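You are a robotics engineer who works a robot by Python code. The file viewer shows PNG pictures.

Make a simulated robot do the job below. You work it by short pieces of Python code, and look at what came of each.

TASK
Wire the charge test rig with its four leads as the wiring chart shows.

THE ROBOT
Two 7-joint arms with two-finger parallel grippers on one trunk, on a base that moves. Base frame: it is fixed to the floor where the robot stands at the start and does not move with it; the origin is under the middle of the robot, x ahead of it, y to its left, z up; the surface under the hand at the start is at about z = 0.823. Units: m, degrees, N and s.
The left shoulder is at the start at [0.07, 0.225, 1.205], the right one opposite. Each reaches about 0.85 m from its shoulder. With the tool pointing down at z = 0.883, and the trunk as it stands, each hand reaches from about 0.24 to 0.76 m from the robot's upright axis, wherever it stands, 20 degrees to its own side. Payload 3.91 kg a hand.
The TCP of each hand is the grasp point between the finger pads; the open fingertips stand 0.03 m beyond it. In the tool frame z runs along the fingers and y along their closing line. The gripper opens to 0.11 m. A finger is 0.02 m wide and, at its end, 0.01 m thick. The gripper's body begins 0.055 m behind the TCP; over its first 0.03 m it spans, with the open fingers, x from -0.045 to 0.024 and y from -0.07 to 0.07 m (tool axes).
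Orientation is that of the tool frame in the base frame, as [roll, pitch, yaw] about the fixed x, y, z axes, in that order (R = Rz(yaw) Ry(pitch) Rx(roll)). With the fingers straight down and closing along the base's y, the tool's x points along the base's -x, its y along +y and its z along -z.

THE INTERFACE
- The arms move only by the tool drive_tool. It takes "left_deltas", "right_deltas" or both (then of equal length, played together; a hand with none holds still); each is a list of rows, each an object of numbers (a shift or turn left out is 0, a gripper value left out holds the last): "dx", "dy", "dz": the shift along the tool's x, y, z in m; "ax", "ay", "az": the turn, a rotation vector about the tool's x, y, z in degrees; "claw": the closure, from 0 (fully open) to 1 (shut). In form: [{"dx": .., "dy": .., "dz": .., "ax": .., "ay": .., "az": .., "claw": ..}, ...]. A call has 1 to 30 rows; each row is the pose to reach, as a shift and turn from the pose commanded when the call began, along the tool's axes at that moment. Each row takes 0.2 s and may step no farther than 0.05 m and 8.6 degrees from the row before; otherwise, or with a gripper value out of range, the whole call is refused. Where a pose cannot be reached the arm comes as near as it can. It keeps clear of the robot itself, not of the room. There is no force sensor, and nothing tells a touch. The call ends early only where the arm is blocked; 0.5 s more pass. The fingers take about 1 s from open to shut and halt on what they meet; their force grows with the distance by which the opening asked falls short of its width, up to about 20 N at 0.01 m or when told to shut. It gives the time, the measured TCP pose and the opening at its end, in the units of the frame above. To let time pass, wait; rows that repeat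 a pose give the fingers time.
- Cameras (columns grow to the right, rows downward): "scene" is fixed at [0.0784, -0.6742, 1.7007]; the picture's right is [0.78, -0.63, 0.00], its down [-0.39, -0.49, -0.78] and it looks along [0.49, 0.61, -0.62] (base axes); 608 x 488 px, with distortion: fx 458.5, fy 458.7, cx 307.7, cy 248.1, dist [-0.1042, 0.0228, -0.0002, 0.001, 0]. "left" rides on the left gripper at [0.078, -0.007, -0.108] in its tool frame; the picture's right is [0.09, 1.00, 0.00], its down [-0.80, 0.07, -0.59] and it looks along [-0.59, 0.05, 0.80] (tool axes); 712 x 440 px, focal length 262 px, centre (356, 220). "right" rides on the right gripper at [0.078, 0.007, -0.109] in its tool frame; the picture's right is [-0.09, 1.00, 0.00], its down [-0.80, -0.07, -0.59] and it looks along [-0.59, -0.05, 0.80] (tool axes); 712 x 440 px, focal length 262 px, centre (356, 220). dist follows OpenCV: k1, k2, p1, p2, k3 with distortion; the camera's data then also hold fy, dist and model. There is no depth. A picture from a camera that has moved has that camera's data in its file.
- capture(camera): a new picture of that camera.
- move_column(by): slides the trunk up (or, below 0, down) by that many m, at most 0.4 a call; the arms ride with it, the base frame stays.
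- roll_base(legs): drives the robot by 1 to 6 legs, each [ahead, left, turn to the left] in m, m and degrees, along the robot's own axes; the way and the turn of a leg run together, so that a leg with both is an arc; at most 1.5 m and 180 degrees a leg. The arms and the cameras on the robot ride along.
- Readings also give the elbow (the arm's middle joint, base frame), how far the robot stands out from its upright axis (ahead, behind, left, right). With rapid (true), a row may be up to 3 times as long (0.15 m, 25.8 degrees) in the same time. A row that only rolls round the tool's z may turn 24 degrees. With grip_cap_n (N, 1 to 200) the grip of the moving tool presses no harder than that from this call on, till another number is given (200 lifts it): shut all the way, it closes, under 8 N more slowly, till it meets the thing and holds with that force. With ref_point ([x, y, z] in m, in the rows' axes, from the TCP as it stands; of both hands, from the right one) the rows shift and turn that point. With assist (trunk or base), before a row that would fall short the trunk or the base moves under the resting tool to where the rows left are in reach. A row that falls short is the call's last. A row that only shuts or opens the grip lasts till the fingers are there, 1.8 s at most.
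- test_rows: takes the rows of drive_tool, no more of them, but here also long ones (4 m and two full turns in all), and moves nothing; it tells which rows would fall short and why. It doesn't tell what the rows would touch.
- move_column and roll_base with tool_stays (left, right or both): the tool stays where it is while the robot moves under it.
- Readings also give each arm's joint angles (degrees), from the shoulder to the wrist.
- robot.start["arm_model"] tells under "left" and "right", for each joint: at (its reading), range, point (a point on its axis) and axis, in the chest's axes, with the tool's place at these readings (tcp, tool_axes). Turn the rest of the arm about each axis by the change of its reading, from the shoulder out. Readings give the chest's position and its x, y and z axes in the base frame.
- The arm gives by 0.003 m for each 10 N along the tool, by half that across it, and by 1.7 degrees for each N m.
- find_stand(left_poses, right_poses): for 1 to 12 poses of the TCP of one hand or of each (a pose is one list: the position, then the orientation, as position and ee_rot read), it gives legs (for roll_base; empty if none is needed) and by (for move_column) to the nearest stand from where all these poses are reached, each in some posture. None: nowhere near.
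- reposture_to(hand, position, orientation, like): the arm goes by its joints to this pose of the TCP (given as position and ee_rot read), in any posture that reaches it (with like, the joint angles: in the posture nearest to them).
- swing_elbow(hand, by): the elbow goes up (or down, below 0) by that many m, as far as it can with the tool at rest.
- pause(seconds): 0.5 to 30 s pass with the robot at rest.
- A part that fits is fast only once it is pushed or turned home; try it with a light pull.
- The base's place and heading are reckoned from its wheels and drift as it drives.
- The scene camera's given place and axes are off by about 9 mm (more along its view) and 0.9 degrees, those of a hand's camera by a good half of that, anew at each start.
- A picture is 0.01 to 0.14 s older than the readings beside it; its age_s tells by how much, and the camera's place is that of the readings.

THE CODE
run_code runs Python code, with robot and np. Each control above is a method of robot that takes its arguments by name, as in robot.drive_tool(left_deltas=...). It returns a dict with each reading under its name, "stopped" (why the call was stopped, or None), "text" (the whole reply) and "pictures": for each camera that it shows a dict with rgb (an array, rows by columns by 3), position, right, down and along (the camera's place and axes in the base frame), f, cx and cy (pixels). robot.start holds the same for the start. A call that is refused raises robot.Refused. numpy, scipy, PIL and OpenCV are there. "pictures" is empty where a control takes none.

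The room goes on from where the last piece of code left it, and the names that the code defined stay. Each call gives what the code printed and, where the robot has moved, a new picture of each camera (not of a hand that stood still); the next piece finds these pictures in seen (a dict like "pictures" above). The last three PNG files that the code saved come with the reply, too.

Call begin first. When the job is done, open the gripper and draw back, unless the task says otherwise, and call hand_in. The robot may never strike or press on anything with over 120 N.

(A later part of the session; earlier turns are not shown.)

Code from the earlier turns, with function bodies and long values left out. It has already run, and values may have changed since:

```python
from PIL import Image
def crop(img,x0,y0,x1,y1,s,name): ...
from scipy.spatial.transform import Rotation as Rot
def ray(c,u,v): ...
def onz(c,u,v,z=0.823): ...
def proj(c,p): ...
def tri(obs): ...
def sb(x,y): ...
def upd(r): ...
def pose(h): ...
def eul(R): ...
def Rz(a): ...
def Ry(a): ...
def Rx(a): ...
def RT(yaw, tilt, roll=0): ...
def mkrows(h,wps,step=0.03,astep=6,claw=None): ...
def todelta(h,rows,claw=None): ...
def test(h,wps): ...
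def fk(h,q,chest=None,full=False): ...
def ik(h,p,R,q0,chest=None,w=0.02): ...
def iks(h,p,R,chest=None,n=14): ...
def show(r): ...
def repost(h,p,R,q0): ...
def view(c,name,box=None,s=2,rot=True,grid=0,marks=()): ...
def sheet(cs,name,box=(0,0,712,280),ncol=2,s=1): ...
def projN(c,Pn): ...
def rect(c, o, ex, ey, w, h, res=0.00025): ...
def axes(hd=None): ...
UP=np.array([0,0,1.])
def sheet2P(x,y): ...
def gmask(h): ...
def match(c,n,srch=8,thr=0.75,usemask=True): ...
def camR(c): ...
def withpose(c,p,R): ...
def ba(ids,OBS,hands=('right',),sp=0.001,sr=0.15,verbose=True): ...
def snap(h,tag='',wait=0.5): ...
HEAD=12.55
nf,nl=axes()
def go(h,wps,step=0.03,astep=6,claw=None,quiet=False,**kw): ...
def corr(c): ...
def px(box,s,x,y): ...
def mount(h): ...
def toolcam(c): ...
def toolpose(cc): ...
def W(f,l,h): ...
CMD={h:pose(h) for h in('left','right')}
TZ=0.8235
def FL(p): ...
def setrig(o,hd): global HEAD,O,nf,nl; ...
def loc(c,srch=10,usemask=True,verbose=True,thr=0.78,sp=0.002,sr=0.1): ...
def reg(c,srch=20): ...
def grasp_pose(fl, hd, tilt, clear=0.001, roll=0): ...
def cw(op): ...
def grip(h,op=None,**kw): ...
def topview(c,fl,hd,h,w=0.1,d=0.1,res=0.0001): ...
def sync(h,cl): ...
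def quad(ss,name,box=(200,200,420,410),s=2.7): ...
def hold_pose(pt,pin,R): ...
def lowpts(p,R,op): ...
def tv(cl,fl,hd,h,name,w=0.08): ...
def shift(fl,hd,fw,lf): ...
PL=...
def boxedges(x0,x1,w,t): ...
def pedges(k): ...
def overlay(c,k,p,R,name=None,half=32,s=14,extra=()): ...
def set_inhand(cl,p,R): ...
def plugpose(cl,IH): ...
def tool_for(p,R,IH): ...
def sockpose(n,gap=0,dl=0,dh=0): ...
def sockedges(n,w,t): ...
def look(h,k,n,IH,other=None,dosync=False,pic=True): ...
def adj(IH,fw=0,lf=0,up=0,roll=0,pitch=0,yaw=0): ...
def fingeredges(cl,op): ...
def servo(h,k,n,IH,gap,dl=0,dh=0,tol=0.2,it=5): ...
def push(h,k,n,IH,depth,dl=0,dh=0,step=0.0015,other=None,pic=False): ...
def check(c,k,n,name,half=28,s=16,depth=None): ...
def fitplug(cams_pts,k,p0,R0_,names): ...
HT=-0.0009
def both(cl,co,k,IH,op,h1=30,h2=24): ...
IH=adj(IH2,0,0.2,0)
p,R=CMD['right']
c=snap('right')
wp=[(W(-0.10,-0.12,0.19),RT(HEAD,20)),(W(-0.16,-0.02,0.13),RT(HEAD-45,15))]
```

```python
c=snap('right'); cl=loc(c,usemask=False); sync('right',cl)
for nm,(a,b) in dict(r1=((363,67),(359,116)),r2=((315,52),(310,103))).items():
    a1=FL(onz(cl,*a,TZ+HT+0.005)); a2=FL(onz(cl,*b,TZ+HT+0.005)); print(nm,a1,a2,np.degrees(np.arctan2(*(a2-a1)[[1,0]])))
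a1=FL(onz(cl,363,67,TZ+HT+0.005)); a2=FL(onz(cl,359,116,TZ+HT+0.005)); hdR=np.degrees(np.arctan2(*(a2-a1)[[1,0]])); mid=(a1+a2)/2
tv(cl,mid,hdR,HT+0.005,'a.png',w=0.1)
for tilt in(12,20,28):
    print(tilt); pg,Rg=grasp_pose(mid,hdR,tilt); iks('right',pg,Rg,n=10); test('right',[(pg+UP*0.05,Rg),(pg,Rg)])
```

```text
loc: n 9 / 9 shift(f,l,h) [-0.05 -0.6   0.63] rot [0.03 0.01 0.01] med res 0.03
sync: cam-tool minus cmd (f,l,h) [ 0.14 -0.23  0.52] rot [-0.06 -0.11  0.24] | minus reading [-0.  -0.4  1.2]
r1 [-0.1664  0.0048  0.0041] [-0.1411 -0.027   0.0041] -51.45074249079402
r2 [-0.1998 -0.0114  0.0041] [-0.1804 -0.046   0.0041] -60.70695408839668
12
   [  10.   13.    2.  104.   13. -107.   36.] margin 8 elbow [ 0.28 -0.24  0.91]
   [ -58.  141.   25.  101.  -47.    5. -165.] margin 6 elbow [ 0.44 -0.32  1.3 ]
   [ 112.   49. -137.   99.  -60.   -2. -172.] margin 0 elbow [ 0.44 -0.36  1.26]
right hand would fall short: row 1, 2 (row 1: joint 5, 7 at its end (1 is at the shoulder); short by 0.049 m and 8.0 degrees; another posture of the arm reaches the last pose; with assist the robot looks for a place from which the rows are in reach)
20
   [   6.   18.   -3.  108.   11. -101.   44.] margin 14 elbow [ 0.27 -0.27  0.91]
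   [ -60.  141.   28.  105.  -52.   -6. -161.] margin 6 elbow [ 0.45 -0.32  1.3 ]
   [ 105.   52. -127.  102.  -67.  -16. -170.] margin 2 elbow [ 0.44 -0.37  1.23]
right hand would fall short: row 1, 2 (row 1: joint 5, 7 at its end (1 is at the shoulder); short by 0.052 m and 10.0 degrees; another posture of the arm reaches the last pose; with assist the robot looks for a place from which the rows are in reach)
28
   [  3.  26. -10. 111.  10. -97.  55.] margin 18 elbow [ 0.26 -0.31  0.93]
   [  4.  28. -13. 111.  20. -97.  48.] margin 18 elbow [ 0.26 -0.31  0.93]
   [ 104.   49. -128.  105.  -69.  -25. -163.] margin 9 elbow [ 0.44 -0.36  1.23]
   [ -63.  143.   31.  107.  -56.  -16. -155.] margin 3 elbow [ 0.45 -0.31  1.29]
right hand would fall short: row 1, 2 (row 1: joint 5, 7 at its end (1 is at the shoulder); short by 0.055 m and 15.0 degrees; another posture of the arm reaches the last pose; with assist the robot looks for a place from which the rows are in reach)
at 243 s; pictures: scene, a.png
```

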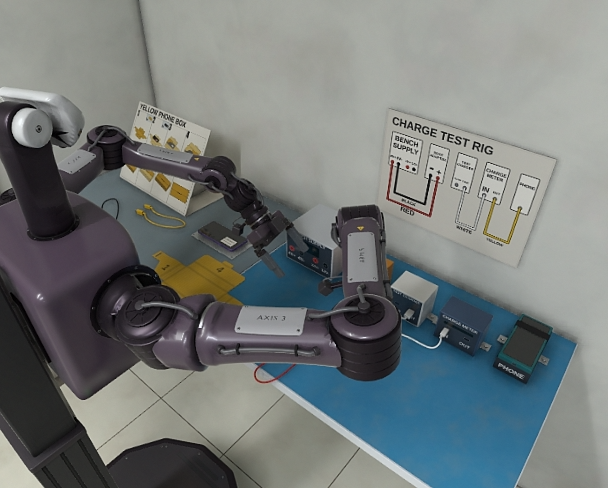

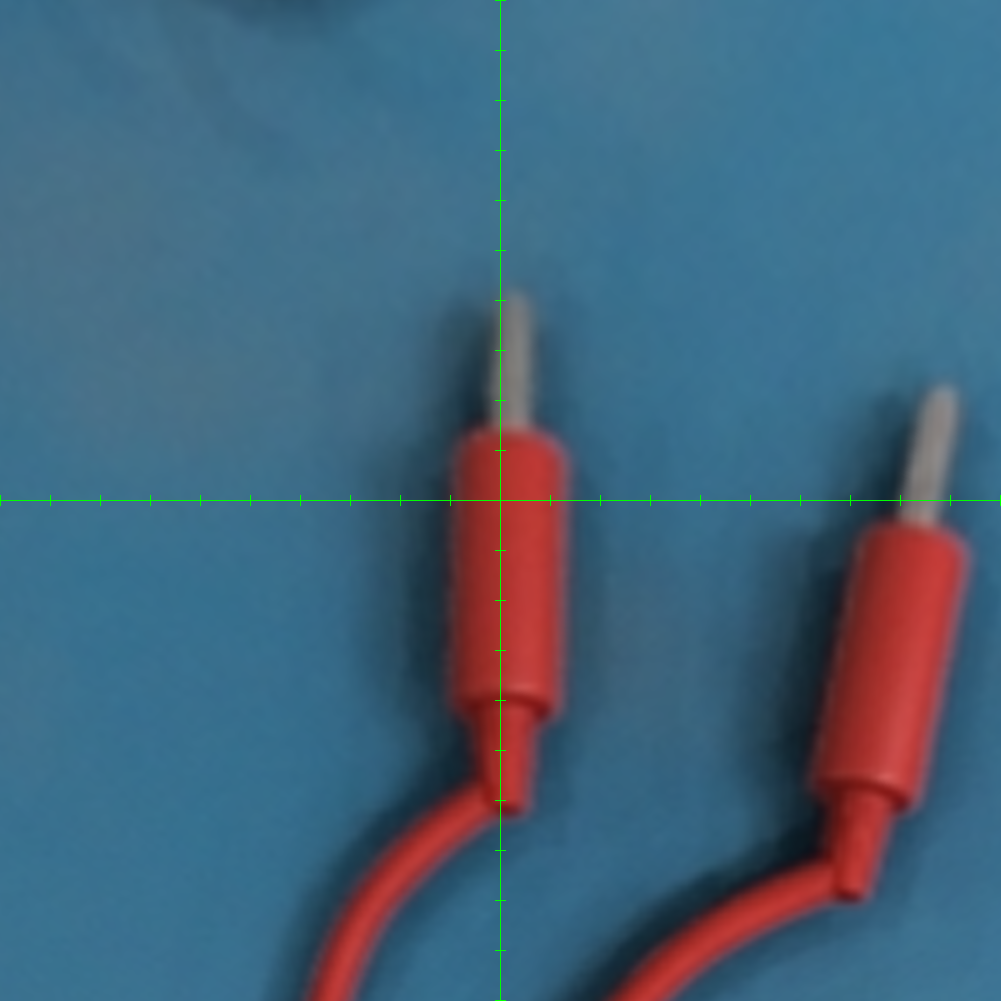

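```python
hdR=-52.3; gR=shift(mid,-51.45,-0.0095,-0.001)
def base(legs,**kw):
    r=upd(robot.roll_base(legs=legs,**kw)); print('stopped',r['stopped'],r['robot x, y, heading'],'base f,l',FL(r['robot x, y, heading'][:2]+[0])[:2])
    for h in CMD: CMD[h]=pose(h)
    return r
go('right',[(W(-0.17,-0.03,0.16),RT(HEAD-30,20))],step=0.02)
go('left',[(W(-0.17,0.34,0.2),RT(HEAD-70,40))],step=0.02)
base([[0,0.15,0]])
c=snap('right'); reg(c); cl=loc(c); sync('right',cl)
pg,Rg=grasp_pose(gR,hdR,18,clear=HT+0.0005)
test('right',[(pg+UP*0.1,Rg),(pg+UP*0.05,Rg),(pg,Rg)])
```

```text
right at [ 0.6338 -0.2351  0.9836] [-179.9   20.   162.5] err mm [ 0.1 -1.4  0.1] 0.12 open 0.0304 q [114.4, 69.5, -111.4, 111.5, -81.6, -10.8, 160.6]
left at [0.5558 0.1263 1.0255] [180.   40.  122.4] err mm [ 1.5 -1.4  2. ] 0.01 open 0.11 q [101.1, 43.7, -97.6, 112.3, -46.8, 6.8, 93.2]
stopped None [0.044, 0.1635, 12.6] base f,l [-0.6607  0.4845]
loc: n 11 / 11 shift(f,l,h) [ 1.1  -1.03  0.41] rot [-0.02 -0.05 -0.04] med res 0.03
rig moved [-1.5  1.  -0.6] yaw 0.04
loc: n 11 / 11 shift(f,l,h) [-0.04  0.08  0.58] rot [-0.02 -0.01  0.  ] med res 0.04
sync: cam-tool minus cmd (f,l,h) [-1.    0.25  0.32] rot [-0.04 -0.07 -0.02] | minus reading [-0.9  0.5  0.4]
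every row is in reach
at 248 s; pictures: scene, right, left
```

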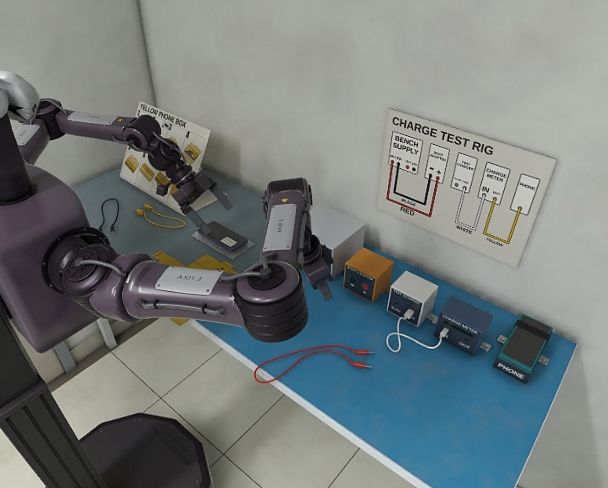

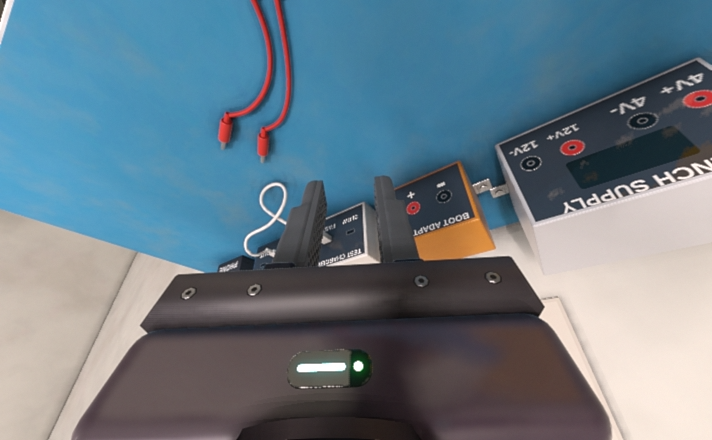

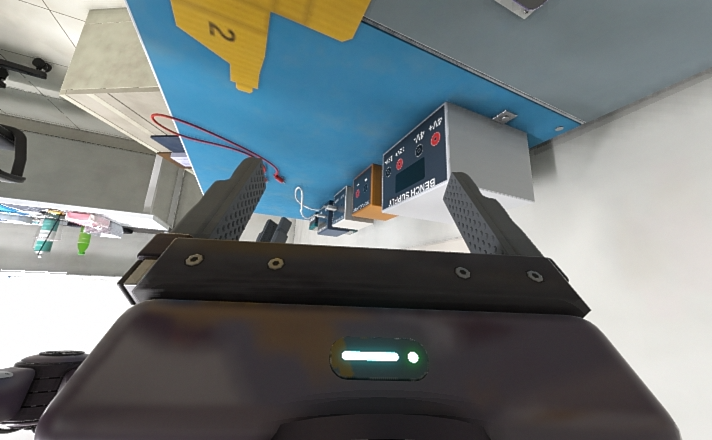

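```python
PL['B']=dict(tl=0.016,tw=0.004,tt=0.004,bl=0.026,bw=0.011,bt=0.011)
def cyledges(x0,x1,d):
    a=np.linspace(0,2*np.pi,17); E=[]
    for x in(x0,x1): E+=[(np.array([x,d/2*np.cos(a[i]),d/2*np.sin(a[i])]),np.array([x,d/2*np.cos(a[i+1]),d/2*np.sin(a[i+1])])) for i in range(16)]
    E+=[(np.array([x0,d/2*np.cos(b),d/2*np.sin(b)]),np.array([x1,d/2*np.cos(b),d/2*np.sin(b)])) for b in a[:16:4]]
    return E
def pedges(k):
    d=PL[k]
    if k in 'AC': return boxedges(-d['tl'],0,d['tw'],d['tt'])+boxedges(-d['tl']-d['bl'],-d['tl'],d['bw'],d['bt'])
    return cyledges(-d['tl'],0,d['tw'])+cyledges(-d['tl']-d['bl'],-d['tl'],d['bw'])
pg,Rg=grasp_pose(gR,hdR,10,clear=HT+0.0005)
r=test('right',[(pg+UP*0.1,Rg),(pg+UP*0.05,Rg),(pg,Rg)])
if 'every row' in r['text']:
    go('right',[(pg+UP*0.1,Rg),(pg+UP*0.04,Rg)],step=0.015,claw=cw(0.026))
    c=snap('right'); cl=loc(c,usemask=False); sync('right',cl); tv(cl,gR,hdR,HT+0.0055,'a.png')
```

```text
every row is in reach
right at [ 0.6367 -0.2034  0.8955] [-179.9   10.2  140.1] err mm [ 4.6 -1.1  1.1] 0.23 open 0.0259 q [104.4, 69.5, -116.5, 85.5, -73.4, -3.5, 157.9]
loc: n 3 / 3 shift(f,l,h) [-1.11  0.86 -0.02] rot [ 0.04  0.02 -0.02] med res 0.01
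sync: cam-tool minus cmd (f,l,h) [ 0.57 -0.57  1.41] rot [-0.03 -0.19 -0.  ] | minus reading [-3.7  0.6 -0.1]
at 251 s; pictures: scene, right, a.png
```

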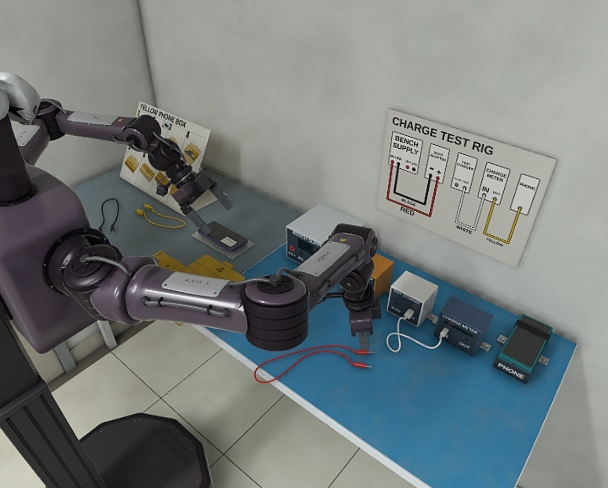

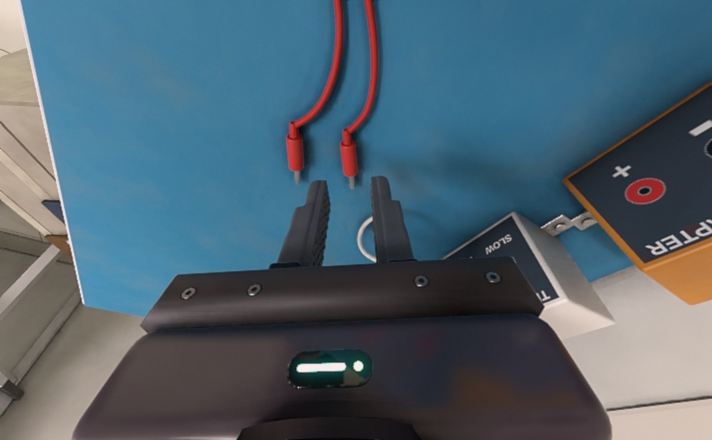

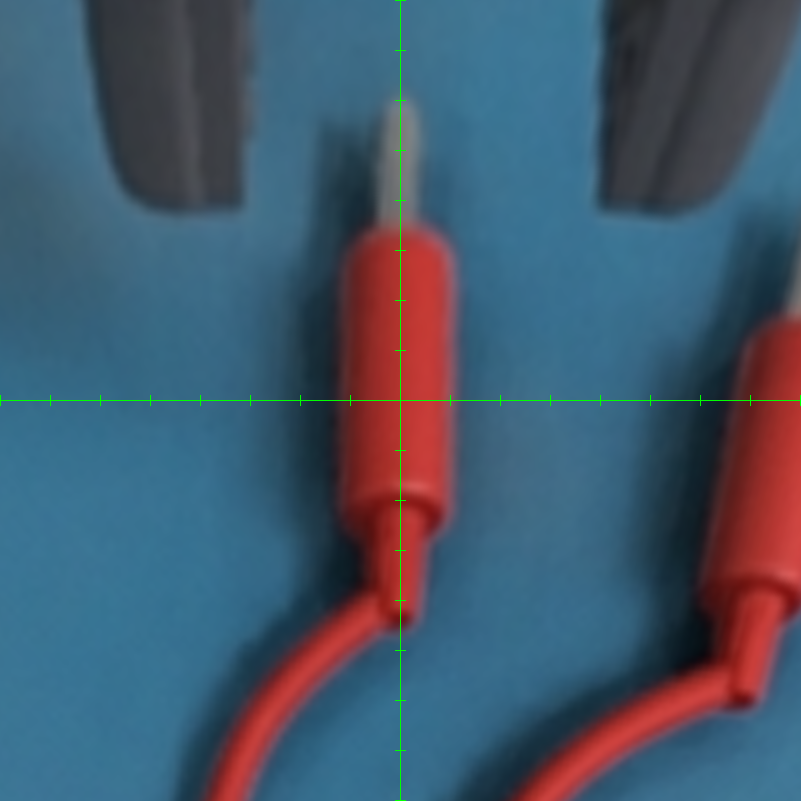

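```python
def pick(h,g,hd,tilt,clear=0.0004):
    pg,Rg=grasp_pose(g,hd,tilt,clear=HT+clear)
    go(h,[(pg+UP*0.012,Rg)],step=0.01)
    c=snap(h); cl=loc(c,usemask=False); 
    if cl['nob']>=3: sync(h,cl)
    go(h,[(pg,Rg)],step=0.005); grip(h)
    c=snap(h); clg=loc(c,usemask=False); print('tool',FL(toolpose(clg)[0]),'wanted',FL(pg)); return pg,Rg,clg
def head_of(cl):
    tR=toolpose(cl)[1]; return np.degrees(np.arctan2(-tR[0,1],tR[1,1]))
gR=shift(gR,hdR,-0.0015,0.0002)
pg,Rg,clg=pick('right',gR,hdR,10)
tv(clg,gR,hdR,HT+0.0055,'a.png')
t=shift(gR,hdR,0.032,0); IH=set_inhand(clg,W(t[0],t[1],HT+0.0055),Rz(head_of(clg))); print(IH)
overlay(clg,'B',*plugpose(clg,IH),name='b.png',half=40,s=12);
```

```text
right at [ 0.6327 -0.2015  0.8656] [180.   10.1 140. ] err mm [ 1.6 -0.3 -0.7] 0.16 open 0.0259 q [100.1, 68.8, -116.9, 84.8, -68.9, -4.3, 158.4]
loc: only 1 features
right at [ 0.633  -0.201   0.8548] [179.9  10.2 140. ] err mm [1.9 0.2 0.5] 0.25 open 0.0262 q [98.5, 68.4, -117.0, 84.3, -67.3, -4.6, 158.5]
right opening 0.0097 None
loc: only 1 features
tool [-0.1644  0.0011  0.031 ] wanted [-0.1644  0.0012  0.0308]
(array([-0.0321, -0.    ,  0.0324]), array([[-0.9853,  0.    , -0.1709],
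       [ 0.    ,  1.    ,  0.0001],
       [ 0.1709,  0.0001, -0.9853]]))
at 256 s; pictures: scene, right, a.png, b.png
```

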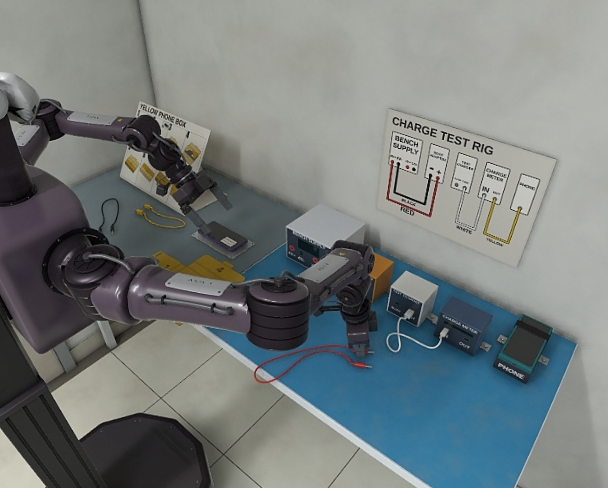

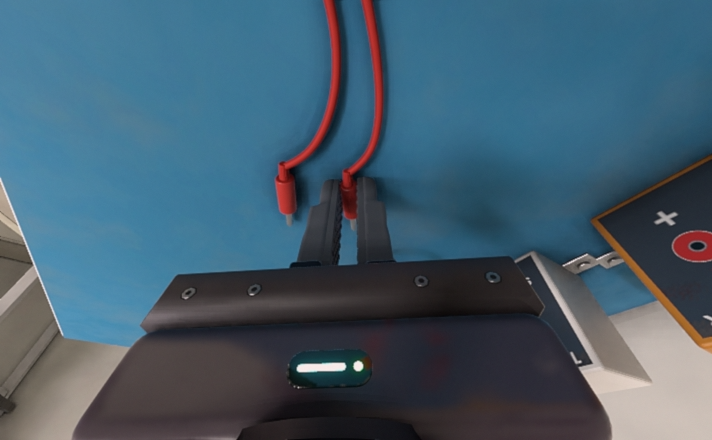

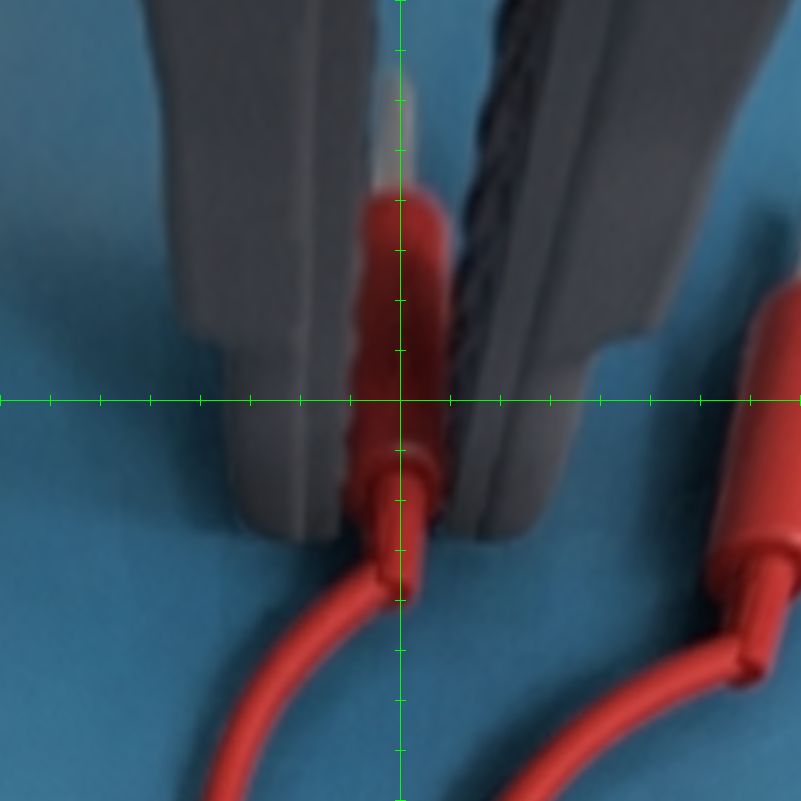

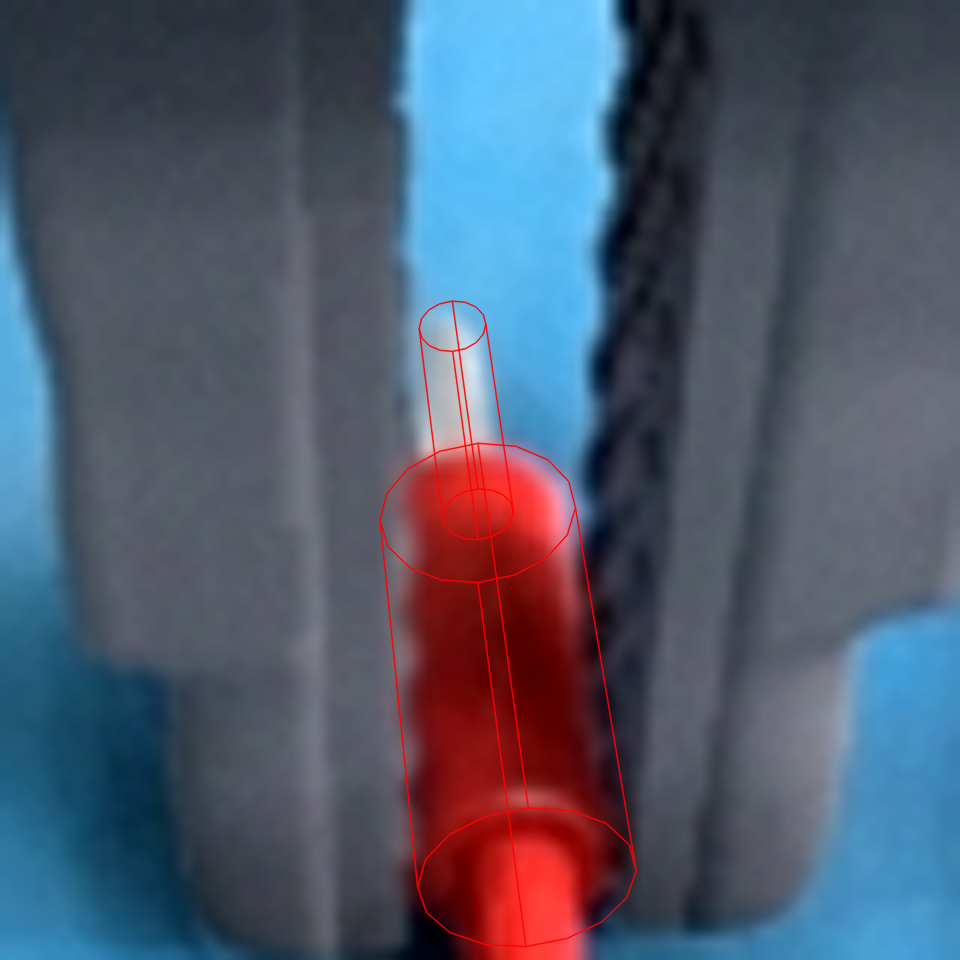

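```python
IH=adj(IH,0,0.6,0)
wp=[(pg+UP*0.03,Rg),tool_for(W(-0.11,0.04,0.06),Rz(HEAD-25),IH),tool_for(*sockpose('ad+',0.045,0.01,0.005),IH)]
test('right',wp+[tool_for(*sockpose('ad+',-0.025),IH)])
go('right',wp,step=0.008,astep=3)
wl=[(W(-0.12,0.36,0.16),RT(HEAD-80,45)),(W(-0.09,0.24,0.10),RT(HEAD-84,47))]
r=test('left',wl)
if 'every row' in r['text']: go('left',wl,step=0.015)
cl,co=look('right','B','ad+',IH,'left'); both(cl,co,'B',IH,0.0097,h1=40,h2=30)
```

```text
every row is in reach
right at [ 0.6896 -0.0787  0.8969] [-179.8    9.6 -167.4] err mm [ 1.2  0.3 -1.4] 0.34 open 0.0097 q [103.5, 53.0, -118.4, 79.1, -65.2, 6.5, 117.2]
every row is in reach
left at [0.6526 0.0486 0.923 ] [-179.8   46.9  108.7] err mm [ 0.2  0.5 -0.5] 0.21 open 0.11 q [84.6, -6.3, -102.6, 53.1, -31.9, 18.9, 75.4]
loc: n 13 / 13 shift(f,l,h) [ 0.08  1.58 -0.03] rot [-0.11  0.    0.01] med res 0.05
tip rel socket (f,l,h) mm [-45.01   9.57   4.06] rot [-0.15  0.06 -0.09] | tool-cmd [ 0.01 -0.3  -0.9 ] n 13
loc: n 8 / 8 shift(f,l,h) [-1.82  0.73 -0.31] rot [ 0.01 -0.04  0.11] med res 0.1
at 266 s; pictures: scene, right, left, a.png, b.png
```

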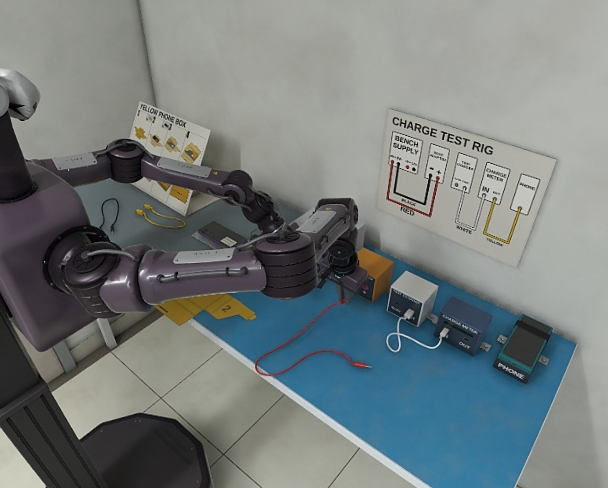

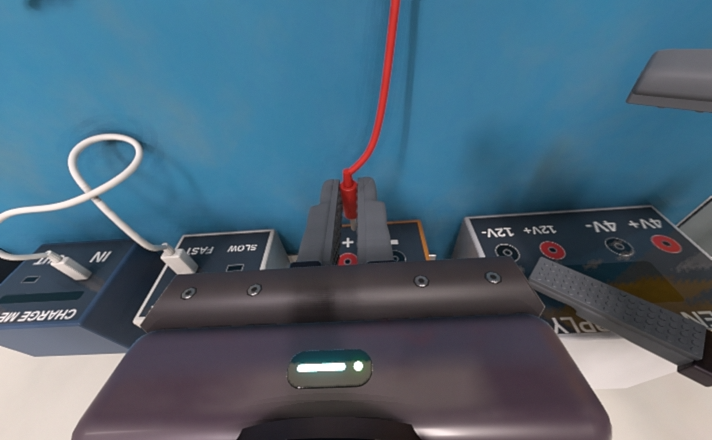

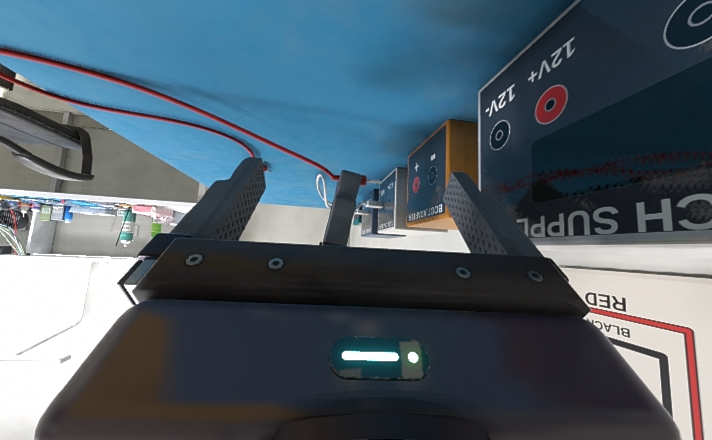

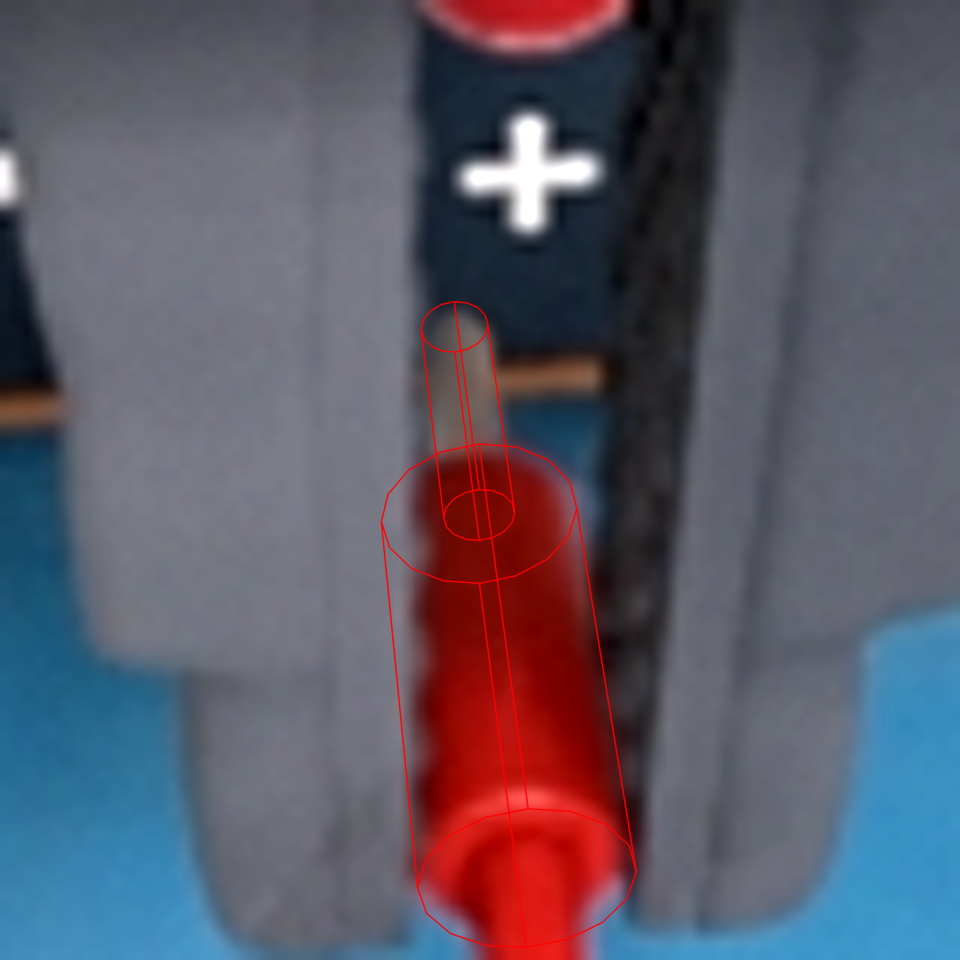

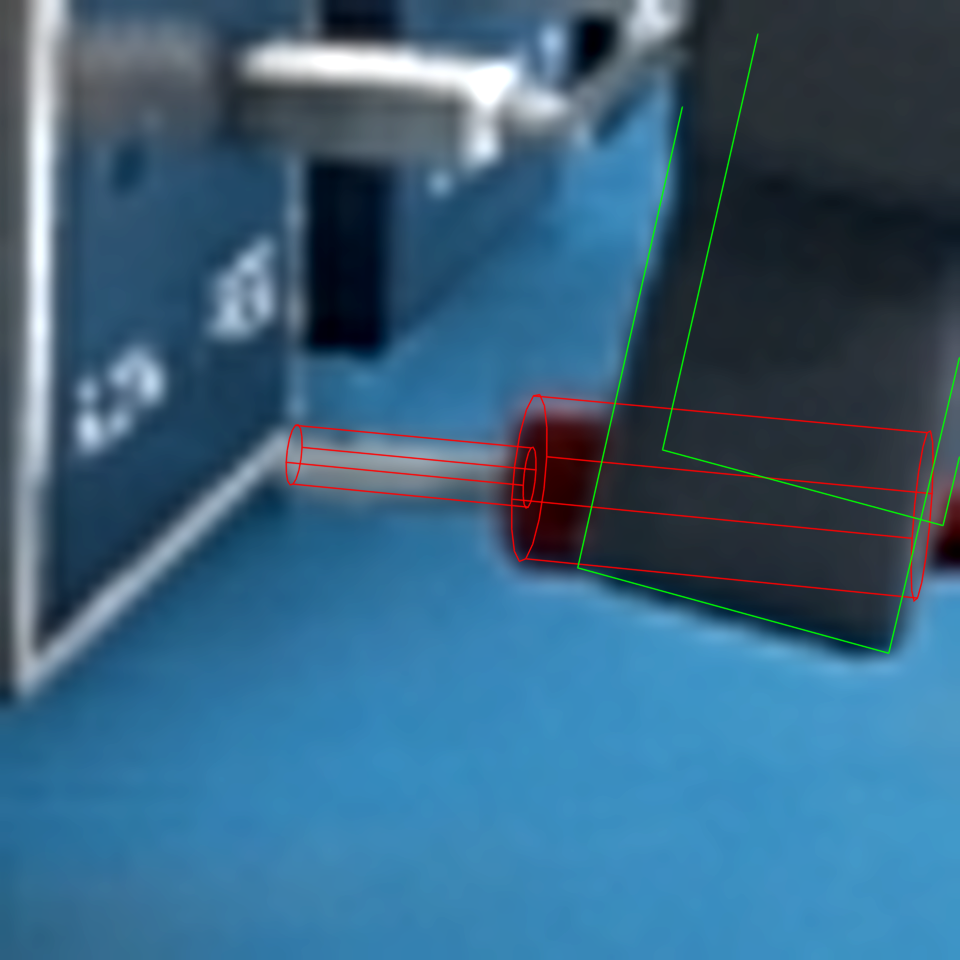

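```python
IH=adj(IH,0.9,-0.1,-1.1,0,1.7,0)
p,R=plugpose(cl,IH); Image.fromarray(np.hstack([overlay(cl,'B',p-R[:,0]*0.0,R,half=42,s=8),overlay(co,'B',p,R,half=28,s=12)])).save('c.png')
def servo(h,k,n,IH,gap,dl=0,dh=0,tol=0.35,it=6):
    # the hand lands with fresh scatter at each move: correct by half the error after the first step
    for i in range(it):
        cl,_=look(h,k,n,IH,pic=False)
        p,R=toolpose(cl); a=1.0 if i==0 else 0.5
        CMD[h]=(CMD[h][0]+a*(p-CMD[h][0]),Rot.from_rotvec(a*Rot.from_matrix(R@CMD[h][1].T).as_rotvec()).as_matrix()@CMD[h][1])
        e=cl['rel']-np.array([-gap,dl,dh])*1000
        if (i>0 and abs(e[1])<tol and abs(e[2])<tol and abs(e[0])<1.0) or i==it-1: break
        go(h,[tool_for(*sockpose(n,gap,dl,dh),IH)],step=0.005,quiet=True)
    return cl
CMD['right']=toolpose(cl)
go('right',[tool_for(*sockpose('ad+',0.025),IH),tool_for(*sockpose('ad+',0.005),IH)],step=0.006)
cl=servo('right','B','ad+',IH,0.002)
cl,co=look('right','B','ad+',IH,'left')
```

```text
right at [ 0.7297 -0.0808  0.8935] [ 179.9   11.5 -167.6] err mm [ 1.7 -0.3  0.3] 0.1 open 0.0097 q [99.7, 47.5, -117.8, 68.1, -61.9, 9.1, 113.4]
tip rel socket (f,l,h) mm [-5.25 -0.09 -0.36] rot [ 0.06  0.02 -0.04] | tool-cmd [-0.24 -0.09 -0.34] n 11
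tip rel socket (f,l,h) mm [-2.64  0.48 -0.12] rot [ 0.06  0.02 -0.05] | tool-cmd [-0.63  0.49 -0.1 ] n 11
tip rel socket (f,l,h) mm [-1.8   0.32 -0.45] rot [ 0.05  0.11 -0.04] | tool-cmd [ 0.25  0.33 -0.37] n 11
tip rel socket (f,l,h) mm [-2.38  0.21  0.26] rot [ 0.06  0.01 -0.06] | tool-cmd [-0.38  0.23  0.26] n 11
loc: n 11 / 11 shift(f,l,h) [-0.7   1.33  0.84] rot [-0.1   0.02  0.05] med res 0.07
tip rel socket (f,l,h) mm [-2.38  0.28  0.22] rot [ 0.06  0.01 -0.05] | tool-cmd [-0.18  0.17  0.09] n 11
loc: n 7 / 7 shift(f,l,h) [-1.73  0.83 -0.24] rot [ 0.01 -0.01  0.07] med res 0.08
at 272 s; pictures: scene, right, c.png, a.png, b.png
```

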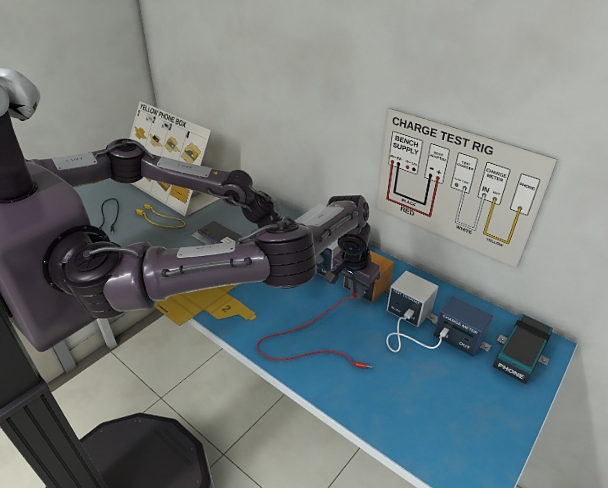

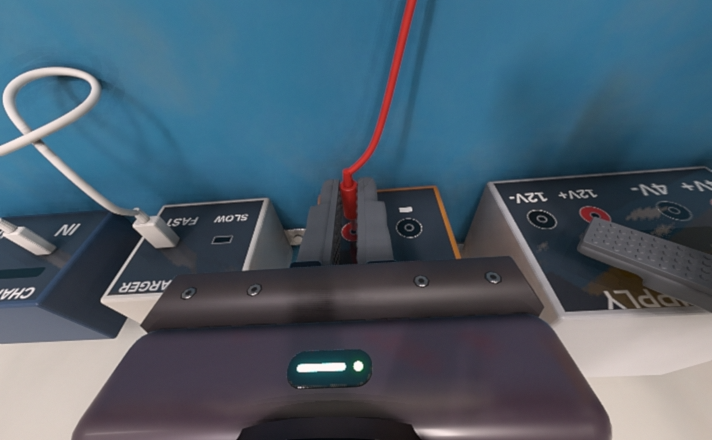

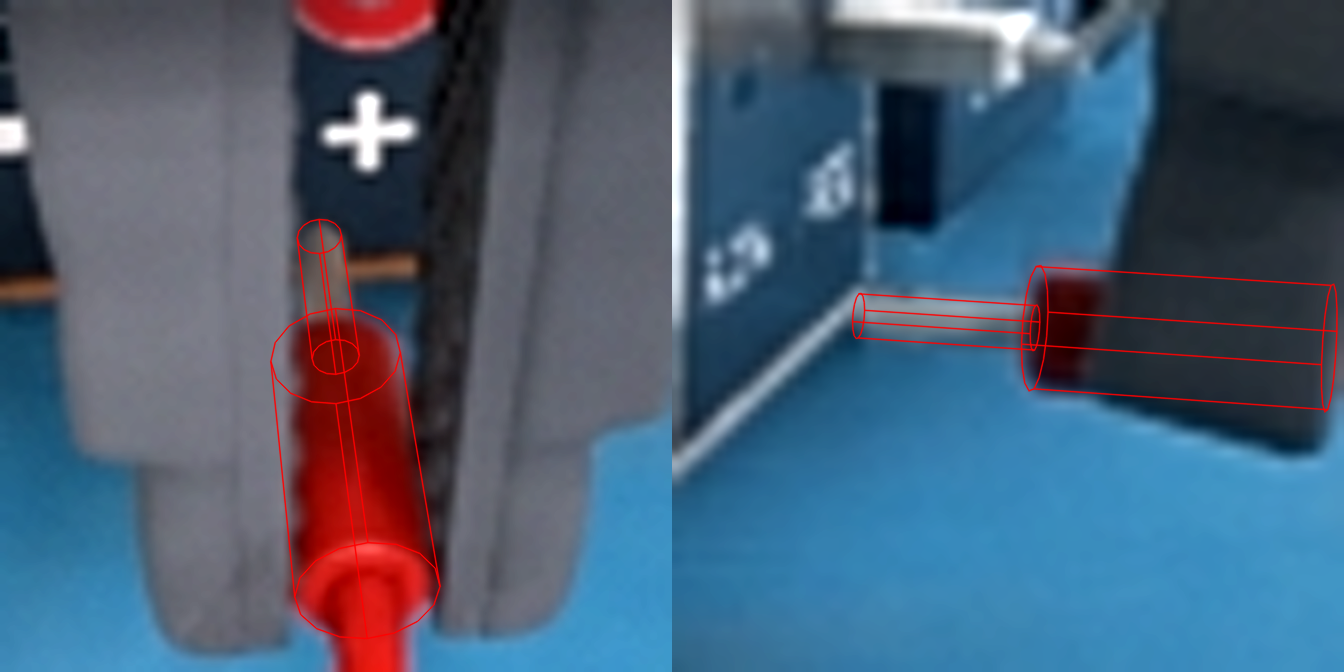

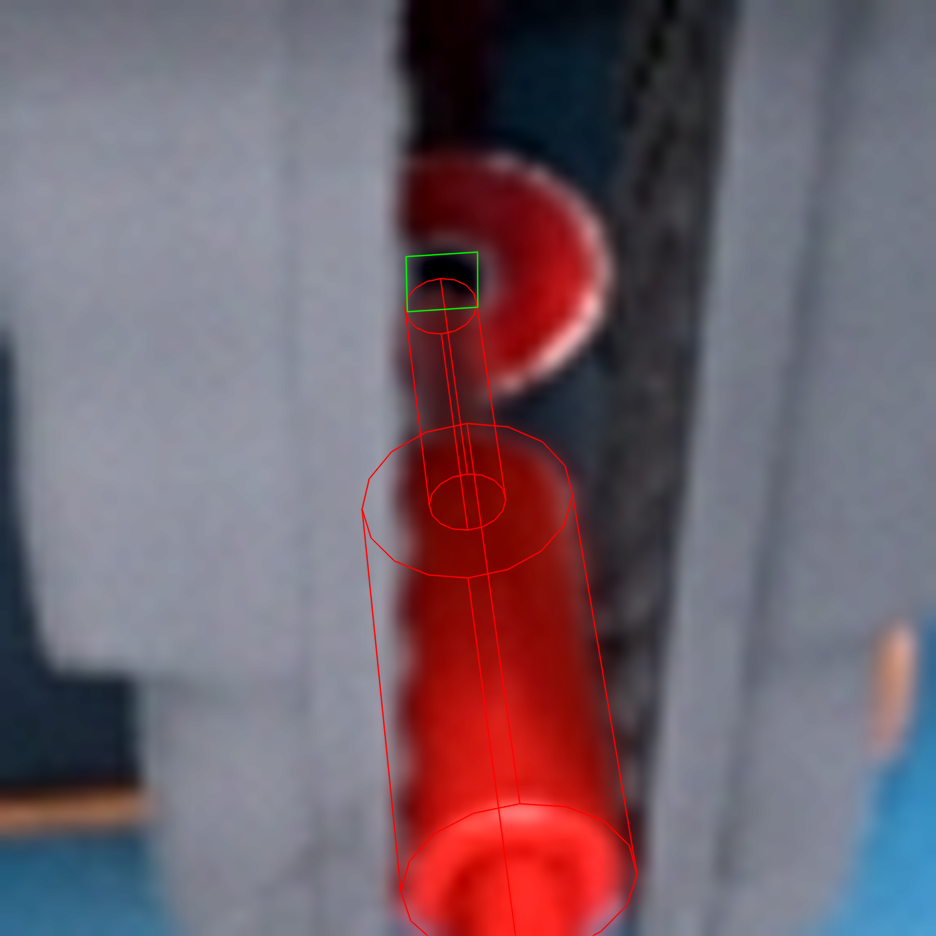

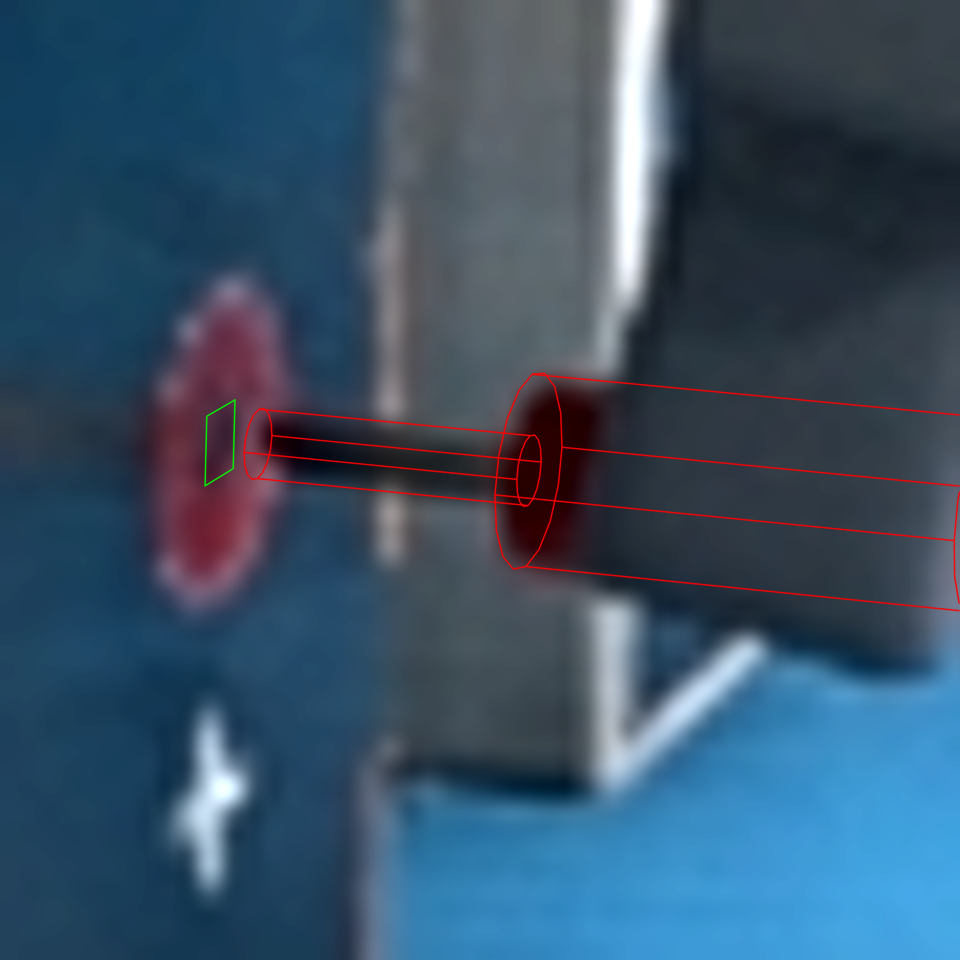

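```python
def insert(h,k,n,IH,ds,lagmax=6,**kw):
    for d in ds:
        cl,co=push(h,k,n,IH,d/1000,**kw)
        if d-cl['rel'][0]>(lagmax if cl['rel'][0]>1.2 else 3): print('lag stop'); break
    return cl
cl=insert('right','B','ad+',IH,[1.5,3.5,6,9,12,15,18,20,22])
cl,co=look('right','B','ad+',IH,'left')
```

```text
cmd depth 1.5: tip rel socket (f,l,h) mm [ 1.34 -0.11 -0.55] rot [ 0.06  0.01 -0.03] | tool-cmd [-0.16 -0.11 -0.55] n 10
cmd depth 3.5: tip rel socket (f,l,h) mm [ 3.44 -0.13 -0.35] rot [ 0.06  0.04 -0.05] | tool-cmd [-0.04 -0.12 -0.32] n 10
cmd depth 6.0: tip rel socket (f,l,h) mm [ 4.61 -0.14 -0.33] rot [0.09 0.06 0.  ] | tool-cmd [-1.37 -0.18 -0.29] n 10
cmd depth 9.0: tip rel socket (f,l,h) mm [ 7.69 -0.15 -0.3 ] rot [ 0.05  0.15 -0.09] | tool-cmd [-1.24 -0.11 -0.2 ] n 11
cmd depth 12.0: tip rel socket (f,l,h) mm [ 9.69 -0.16 -0.32] rot [ 0.11  0.26 -0.03] | tool-cmd [-2.19 -0.19 -0.14] n 11
cmd depth 15.0: tip rel socket (f,l,h) mm [11.   -0.15 -0.31] rot [ 0.05  0.51 -0.01] | tool-cmd [-3.77 -0.16  0.03] n 11
cmd depth 18.0: tip rel socket (f,l,h) mm [12.03 -0.17 -0.34] rot [0.07 0.89 0.02] | tool-cmd [-5.56 -0.21  0.26] n 11
cmd depth 20.0: tip rel socket (f,l,h) mm [15.13 -0.21 -0.28] rot [0.08 0.75 0.  ] | tool-cmd [-4.53 -0.25  0.22] n 13
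cmd depth 22.0: tip rel socket (f,l,h) mm [16.   -0.22 -0.31] rot [ 0.12  0.87 -0.04] | tool-cmd [-5.59 -0.24  0.27] n 13
loc: n 13 / 13 shift(f,l,h) [-2.11  0.88  0.77] rot [-0.04 -0.03 -0.04] med res 0.09
tip rel socket (f,l,h) mm [16.   -0.22 -0.31] rot [ 0.11  0.88 -0.04] | tool-cmd [-5.59 -0.24  0.28] n 13
loc: n 7 / 7 shift(f,l,h) [-1.18  0.2  -0.87] rot [ 0.09 -0.    0.01] med res 0.08
at 283 s; pictures: scene, right, a.png, b.png
```

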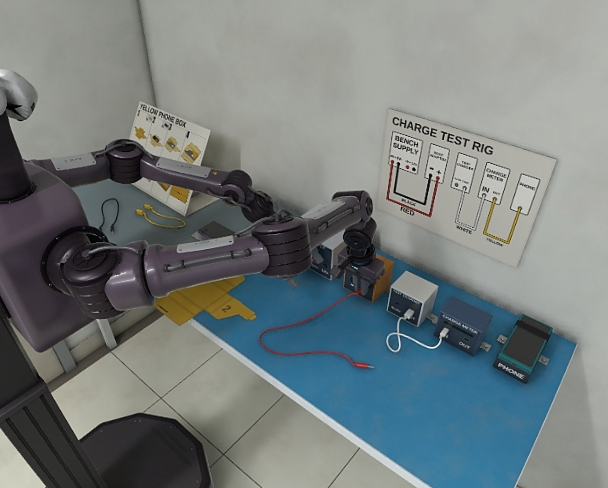

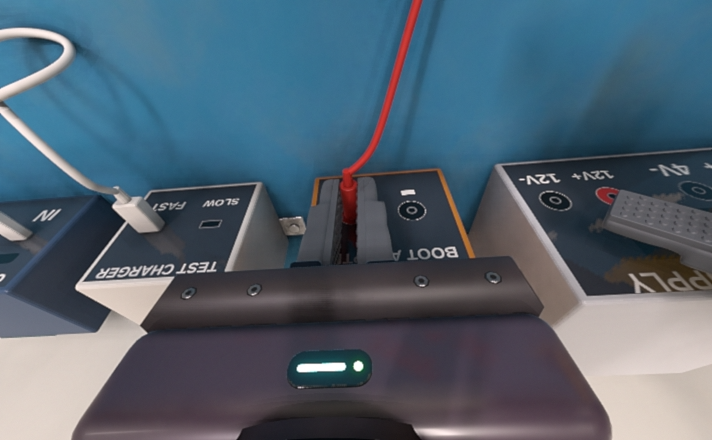

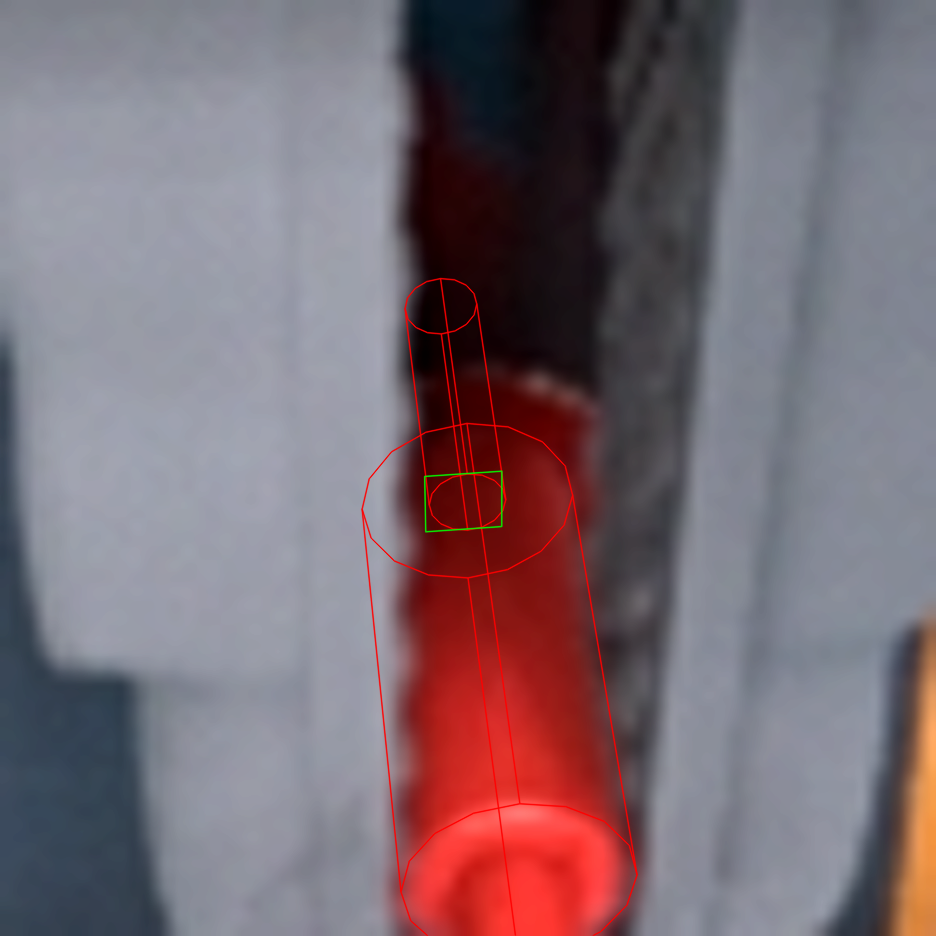

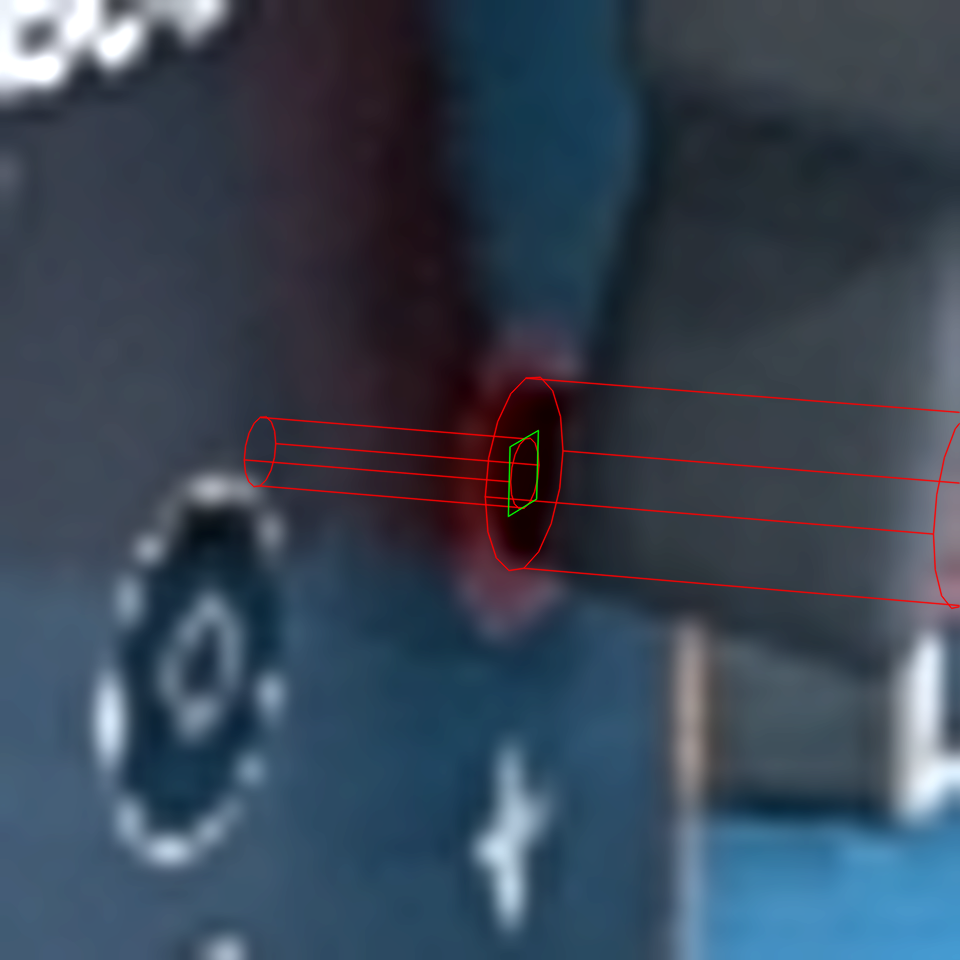

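```python
def finish(h,k,n,IH,home,op,**kw):
    for d in(home+7.5,home+0.3,home-1.5,home+5.5,home+0.5):
        cl,co=push(h,k,n,IH,d/1000,**kw)
    grip(h,op)
    p,R=CMD[h]; go(h,[(p+UP*0.02,R),(p+UP*0.07-nf*0.01,R)],step=0.008)
finish('right','B','ad+',IH,16,0.024,dl=-0.0002)
Image.fromarray(np.hstack([check(snap('right'),'B','ad+',None,half=32,s=11,depth=0.016),check(snap('left',wait=0),'B','ad+',None,half=32,s=11,depth=0.016)])).save('a.png')
```

```text
cmd depth 23.5: tip rel socket (f,l,h) mm [16.03 -0.23 -0.33] rot [ 0.1   1.05 -0.01] | tool-cmd [-6.98 -0.07  0.37] n 13
cmd depth 16.3: tip rel socket (f,l,h) mm [16.   -0.21 -0.21] rot [ 0.01  0.24 -0.08] | tool-cmd [-0.19  0.03 -0.05] n 13
cmd depth 14.5: tip rel socket (f,l,h) mm [15.96 -0.2  -0.18] rot [-0.    0.06 -0.17] | tool-cmd [ 1.48  0.11 -0.14] n 13
cmd depth 21.5: tip rel socket (f,l,h) mm [16.02 -0.21 -0.28] rot [ 0.1   0.9  -0.08] | tool-cmd [-5.06  0.    0.32] n 13
cmd depth 16.5: tip rel socket (f,l,h) mm [16.01 -0.2  -0.21] rot [-0.07  0.29 -0.16] | tool-cmd [-0.36  0.15 -0.02] n 13
right opening 0.0236 None
right at [ 0.7406 -0.0794  0.9629] [ 179.7   11.6 -167.1] err mm [ 1.4 -1.2 -0.3] 0.61 open 0.0236 q [107.4, 45.4, -117.9, 65.2, -69.4, 13.6, 111.0]
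loc: n 17 / 17 shift(f,l,h) [-1.24  0.61 -0.56] rot [ 0.03 -0.05  0.09] med res 0.05
loc: n 9 / 9 shift(f,l,h) [-2.09  0.13 -1.03] rot [ 0.01 -0.03  0.17] med res 0.09
at 295 s; pictures: scene, right, a.png
```

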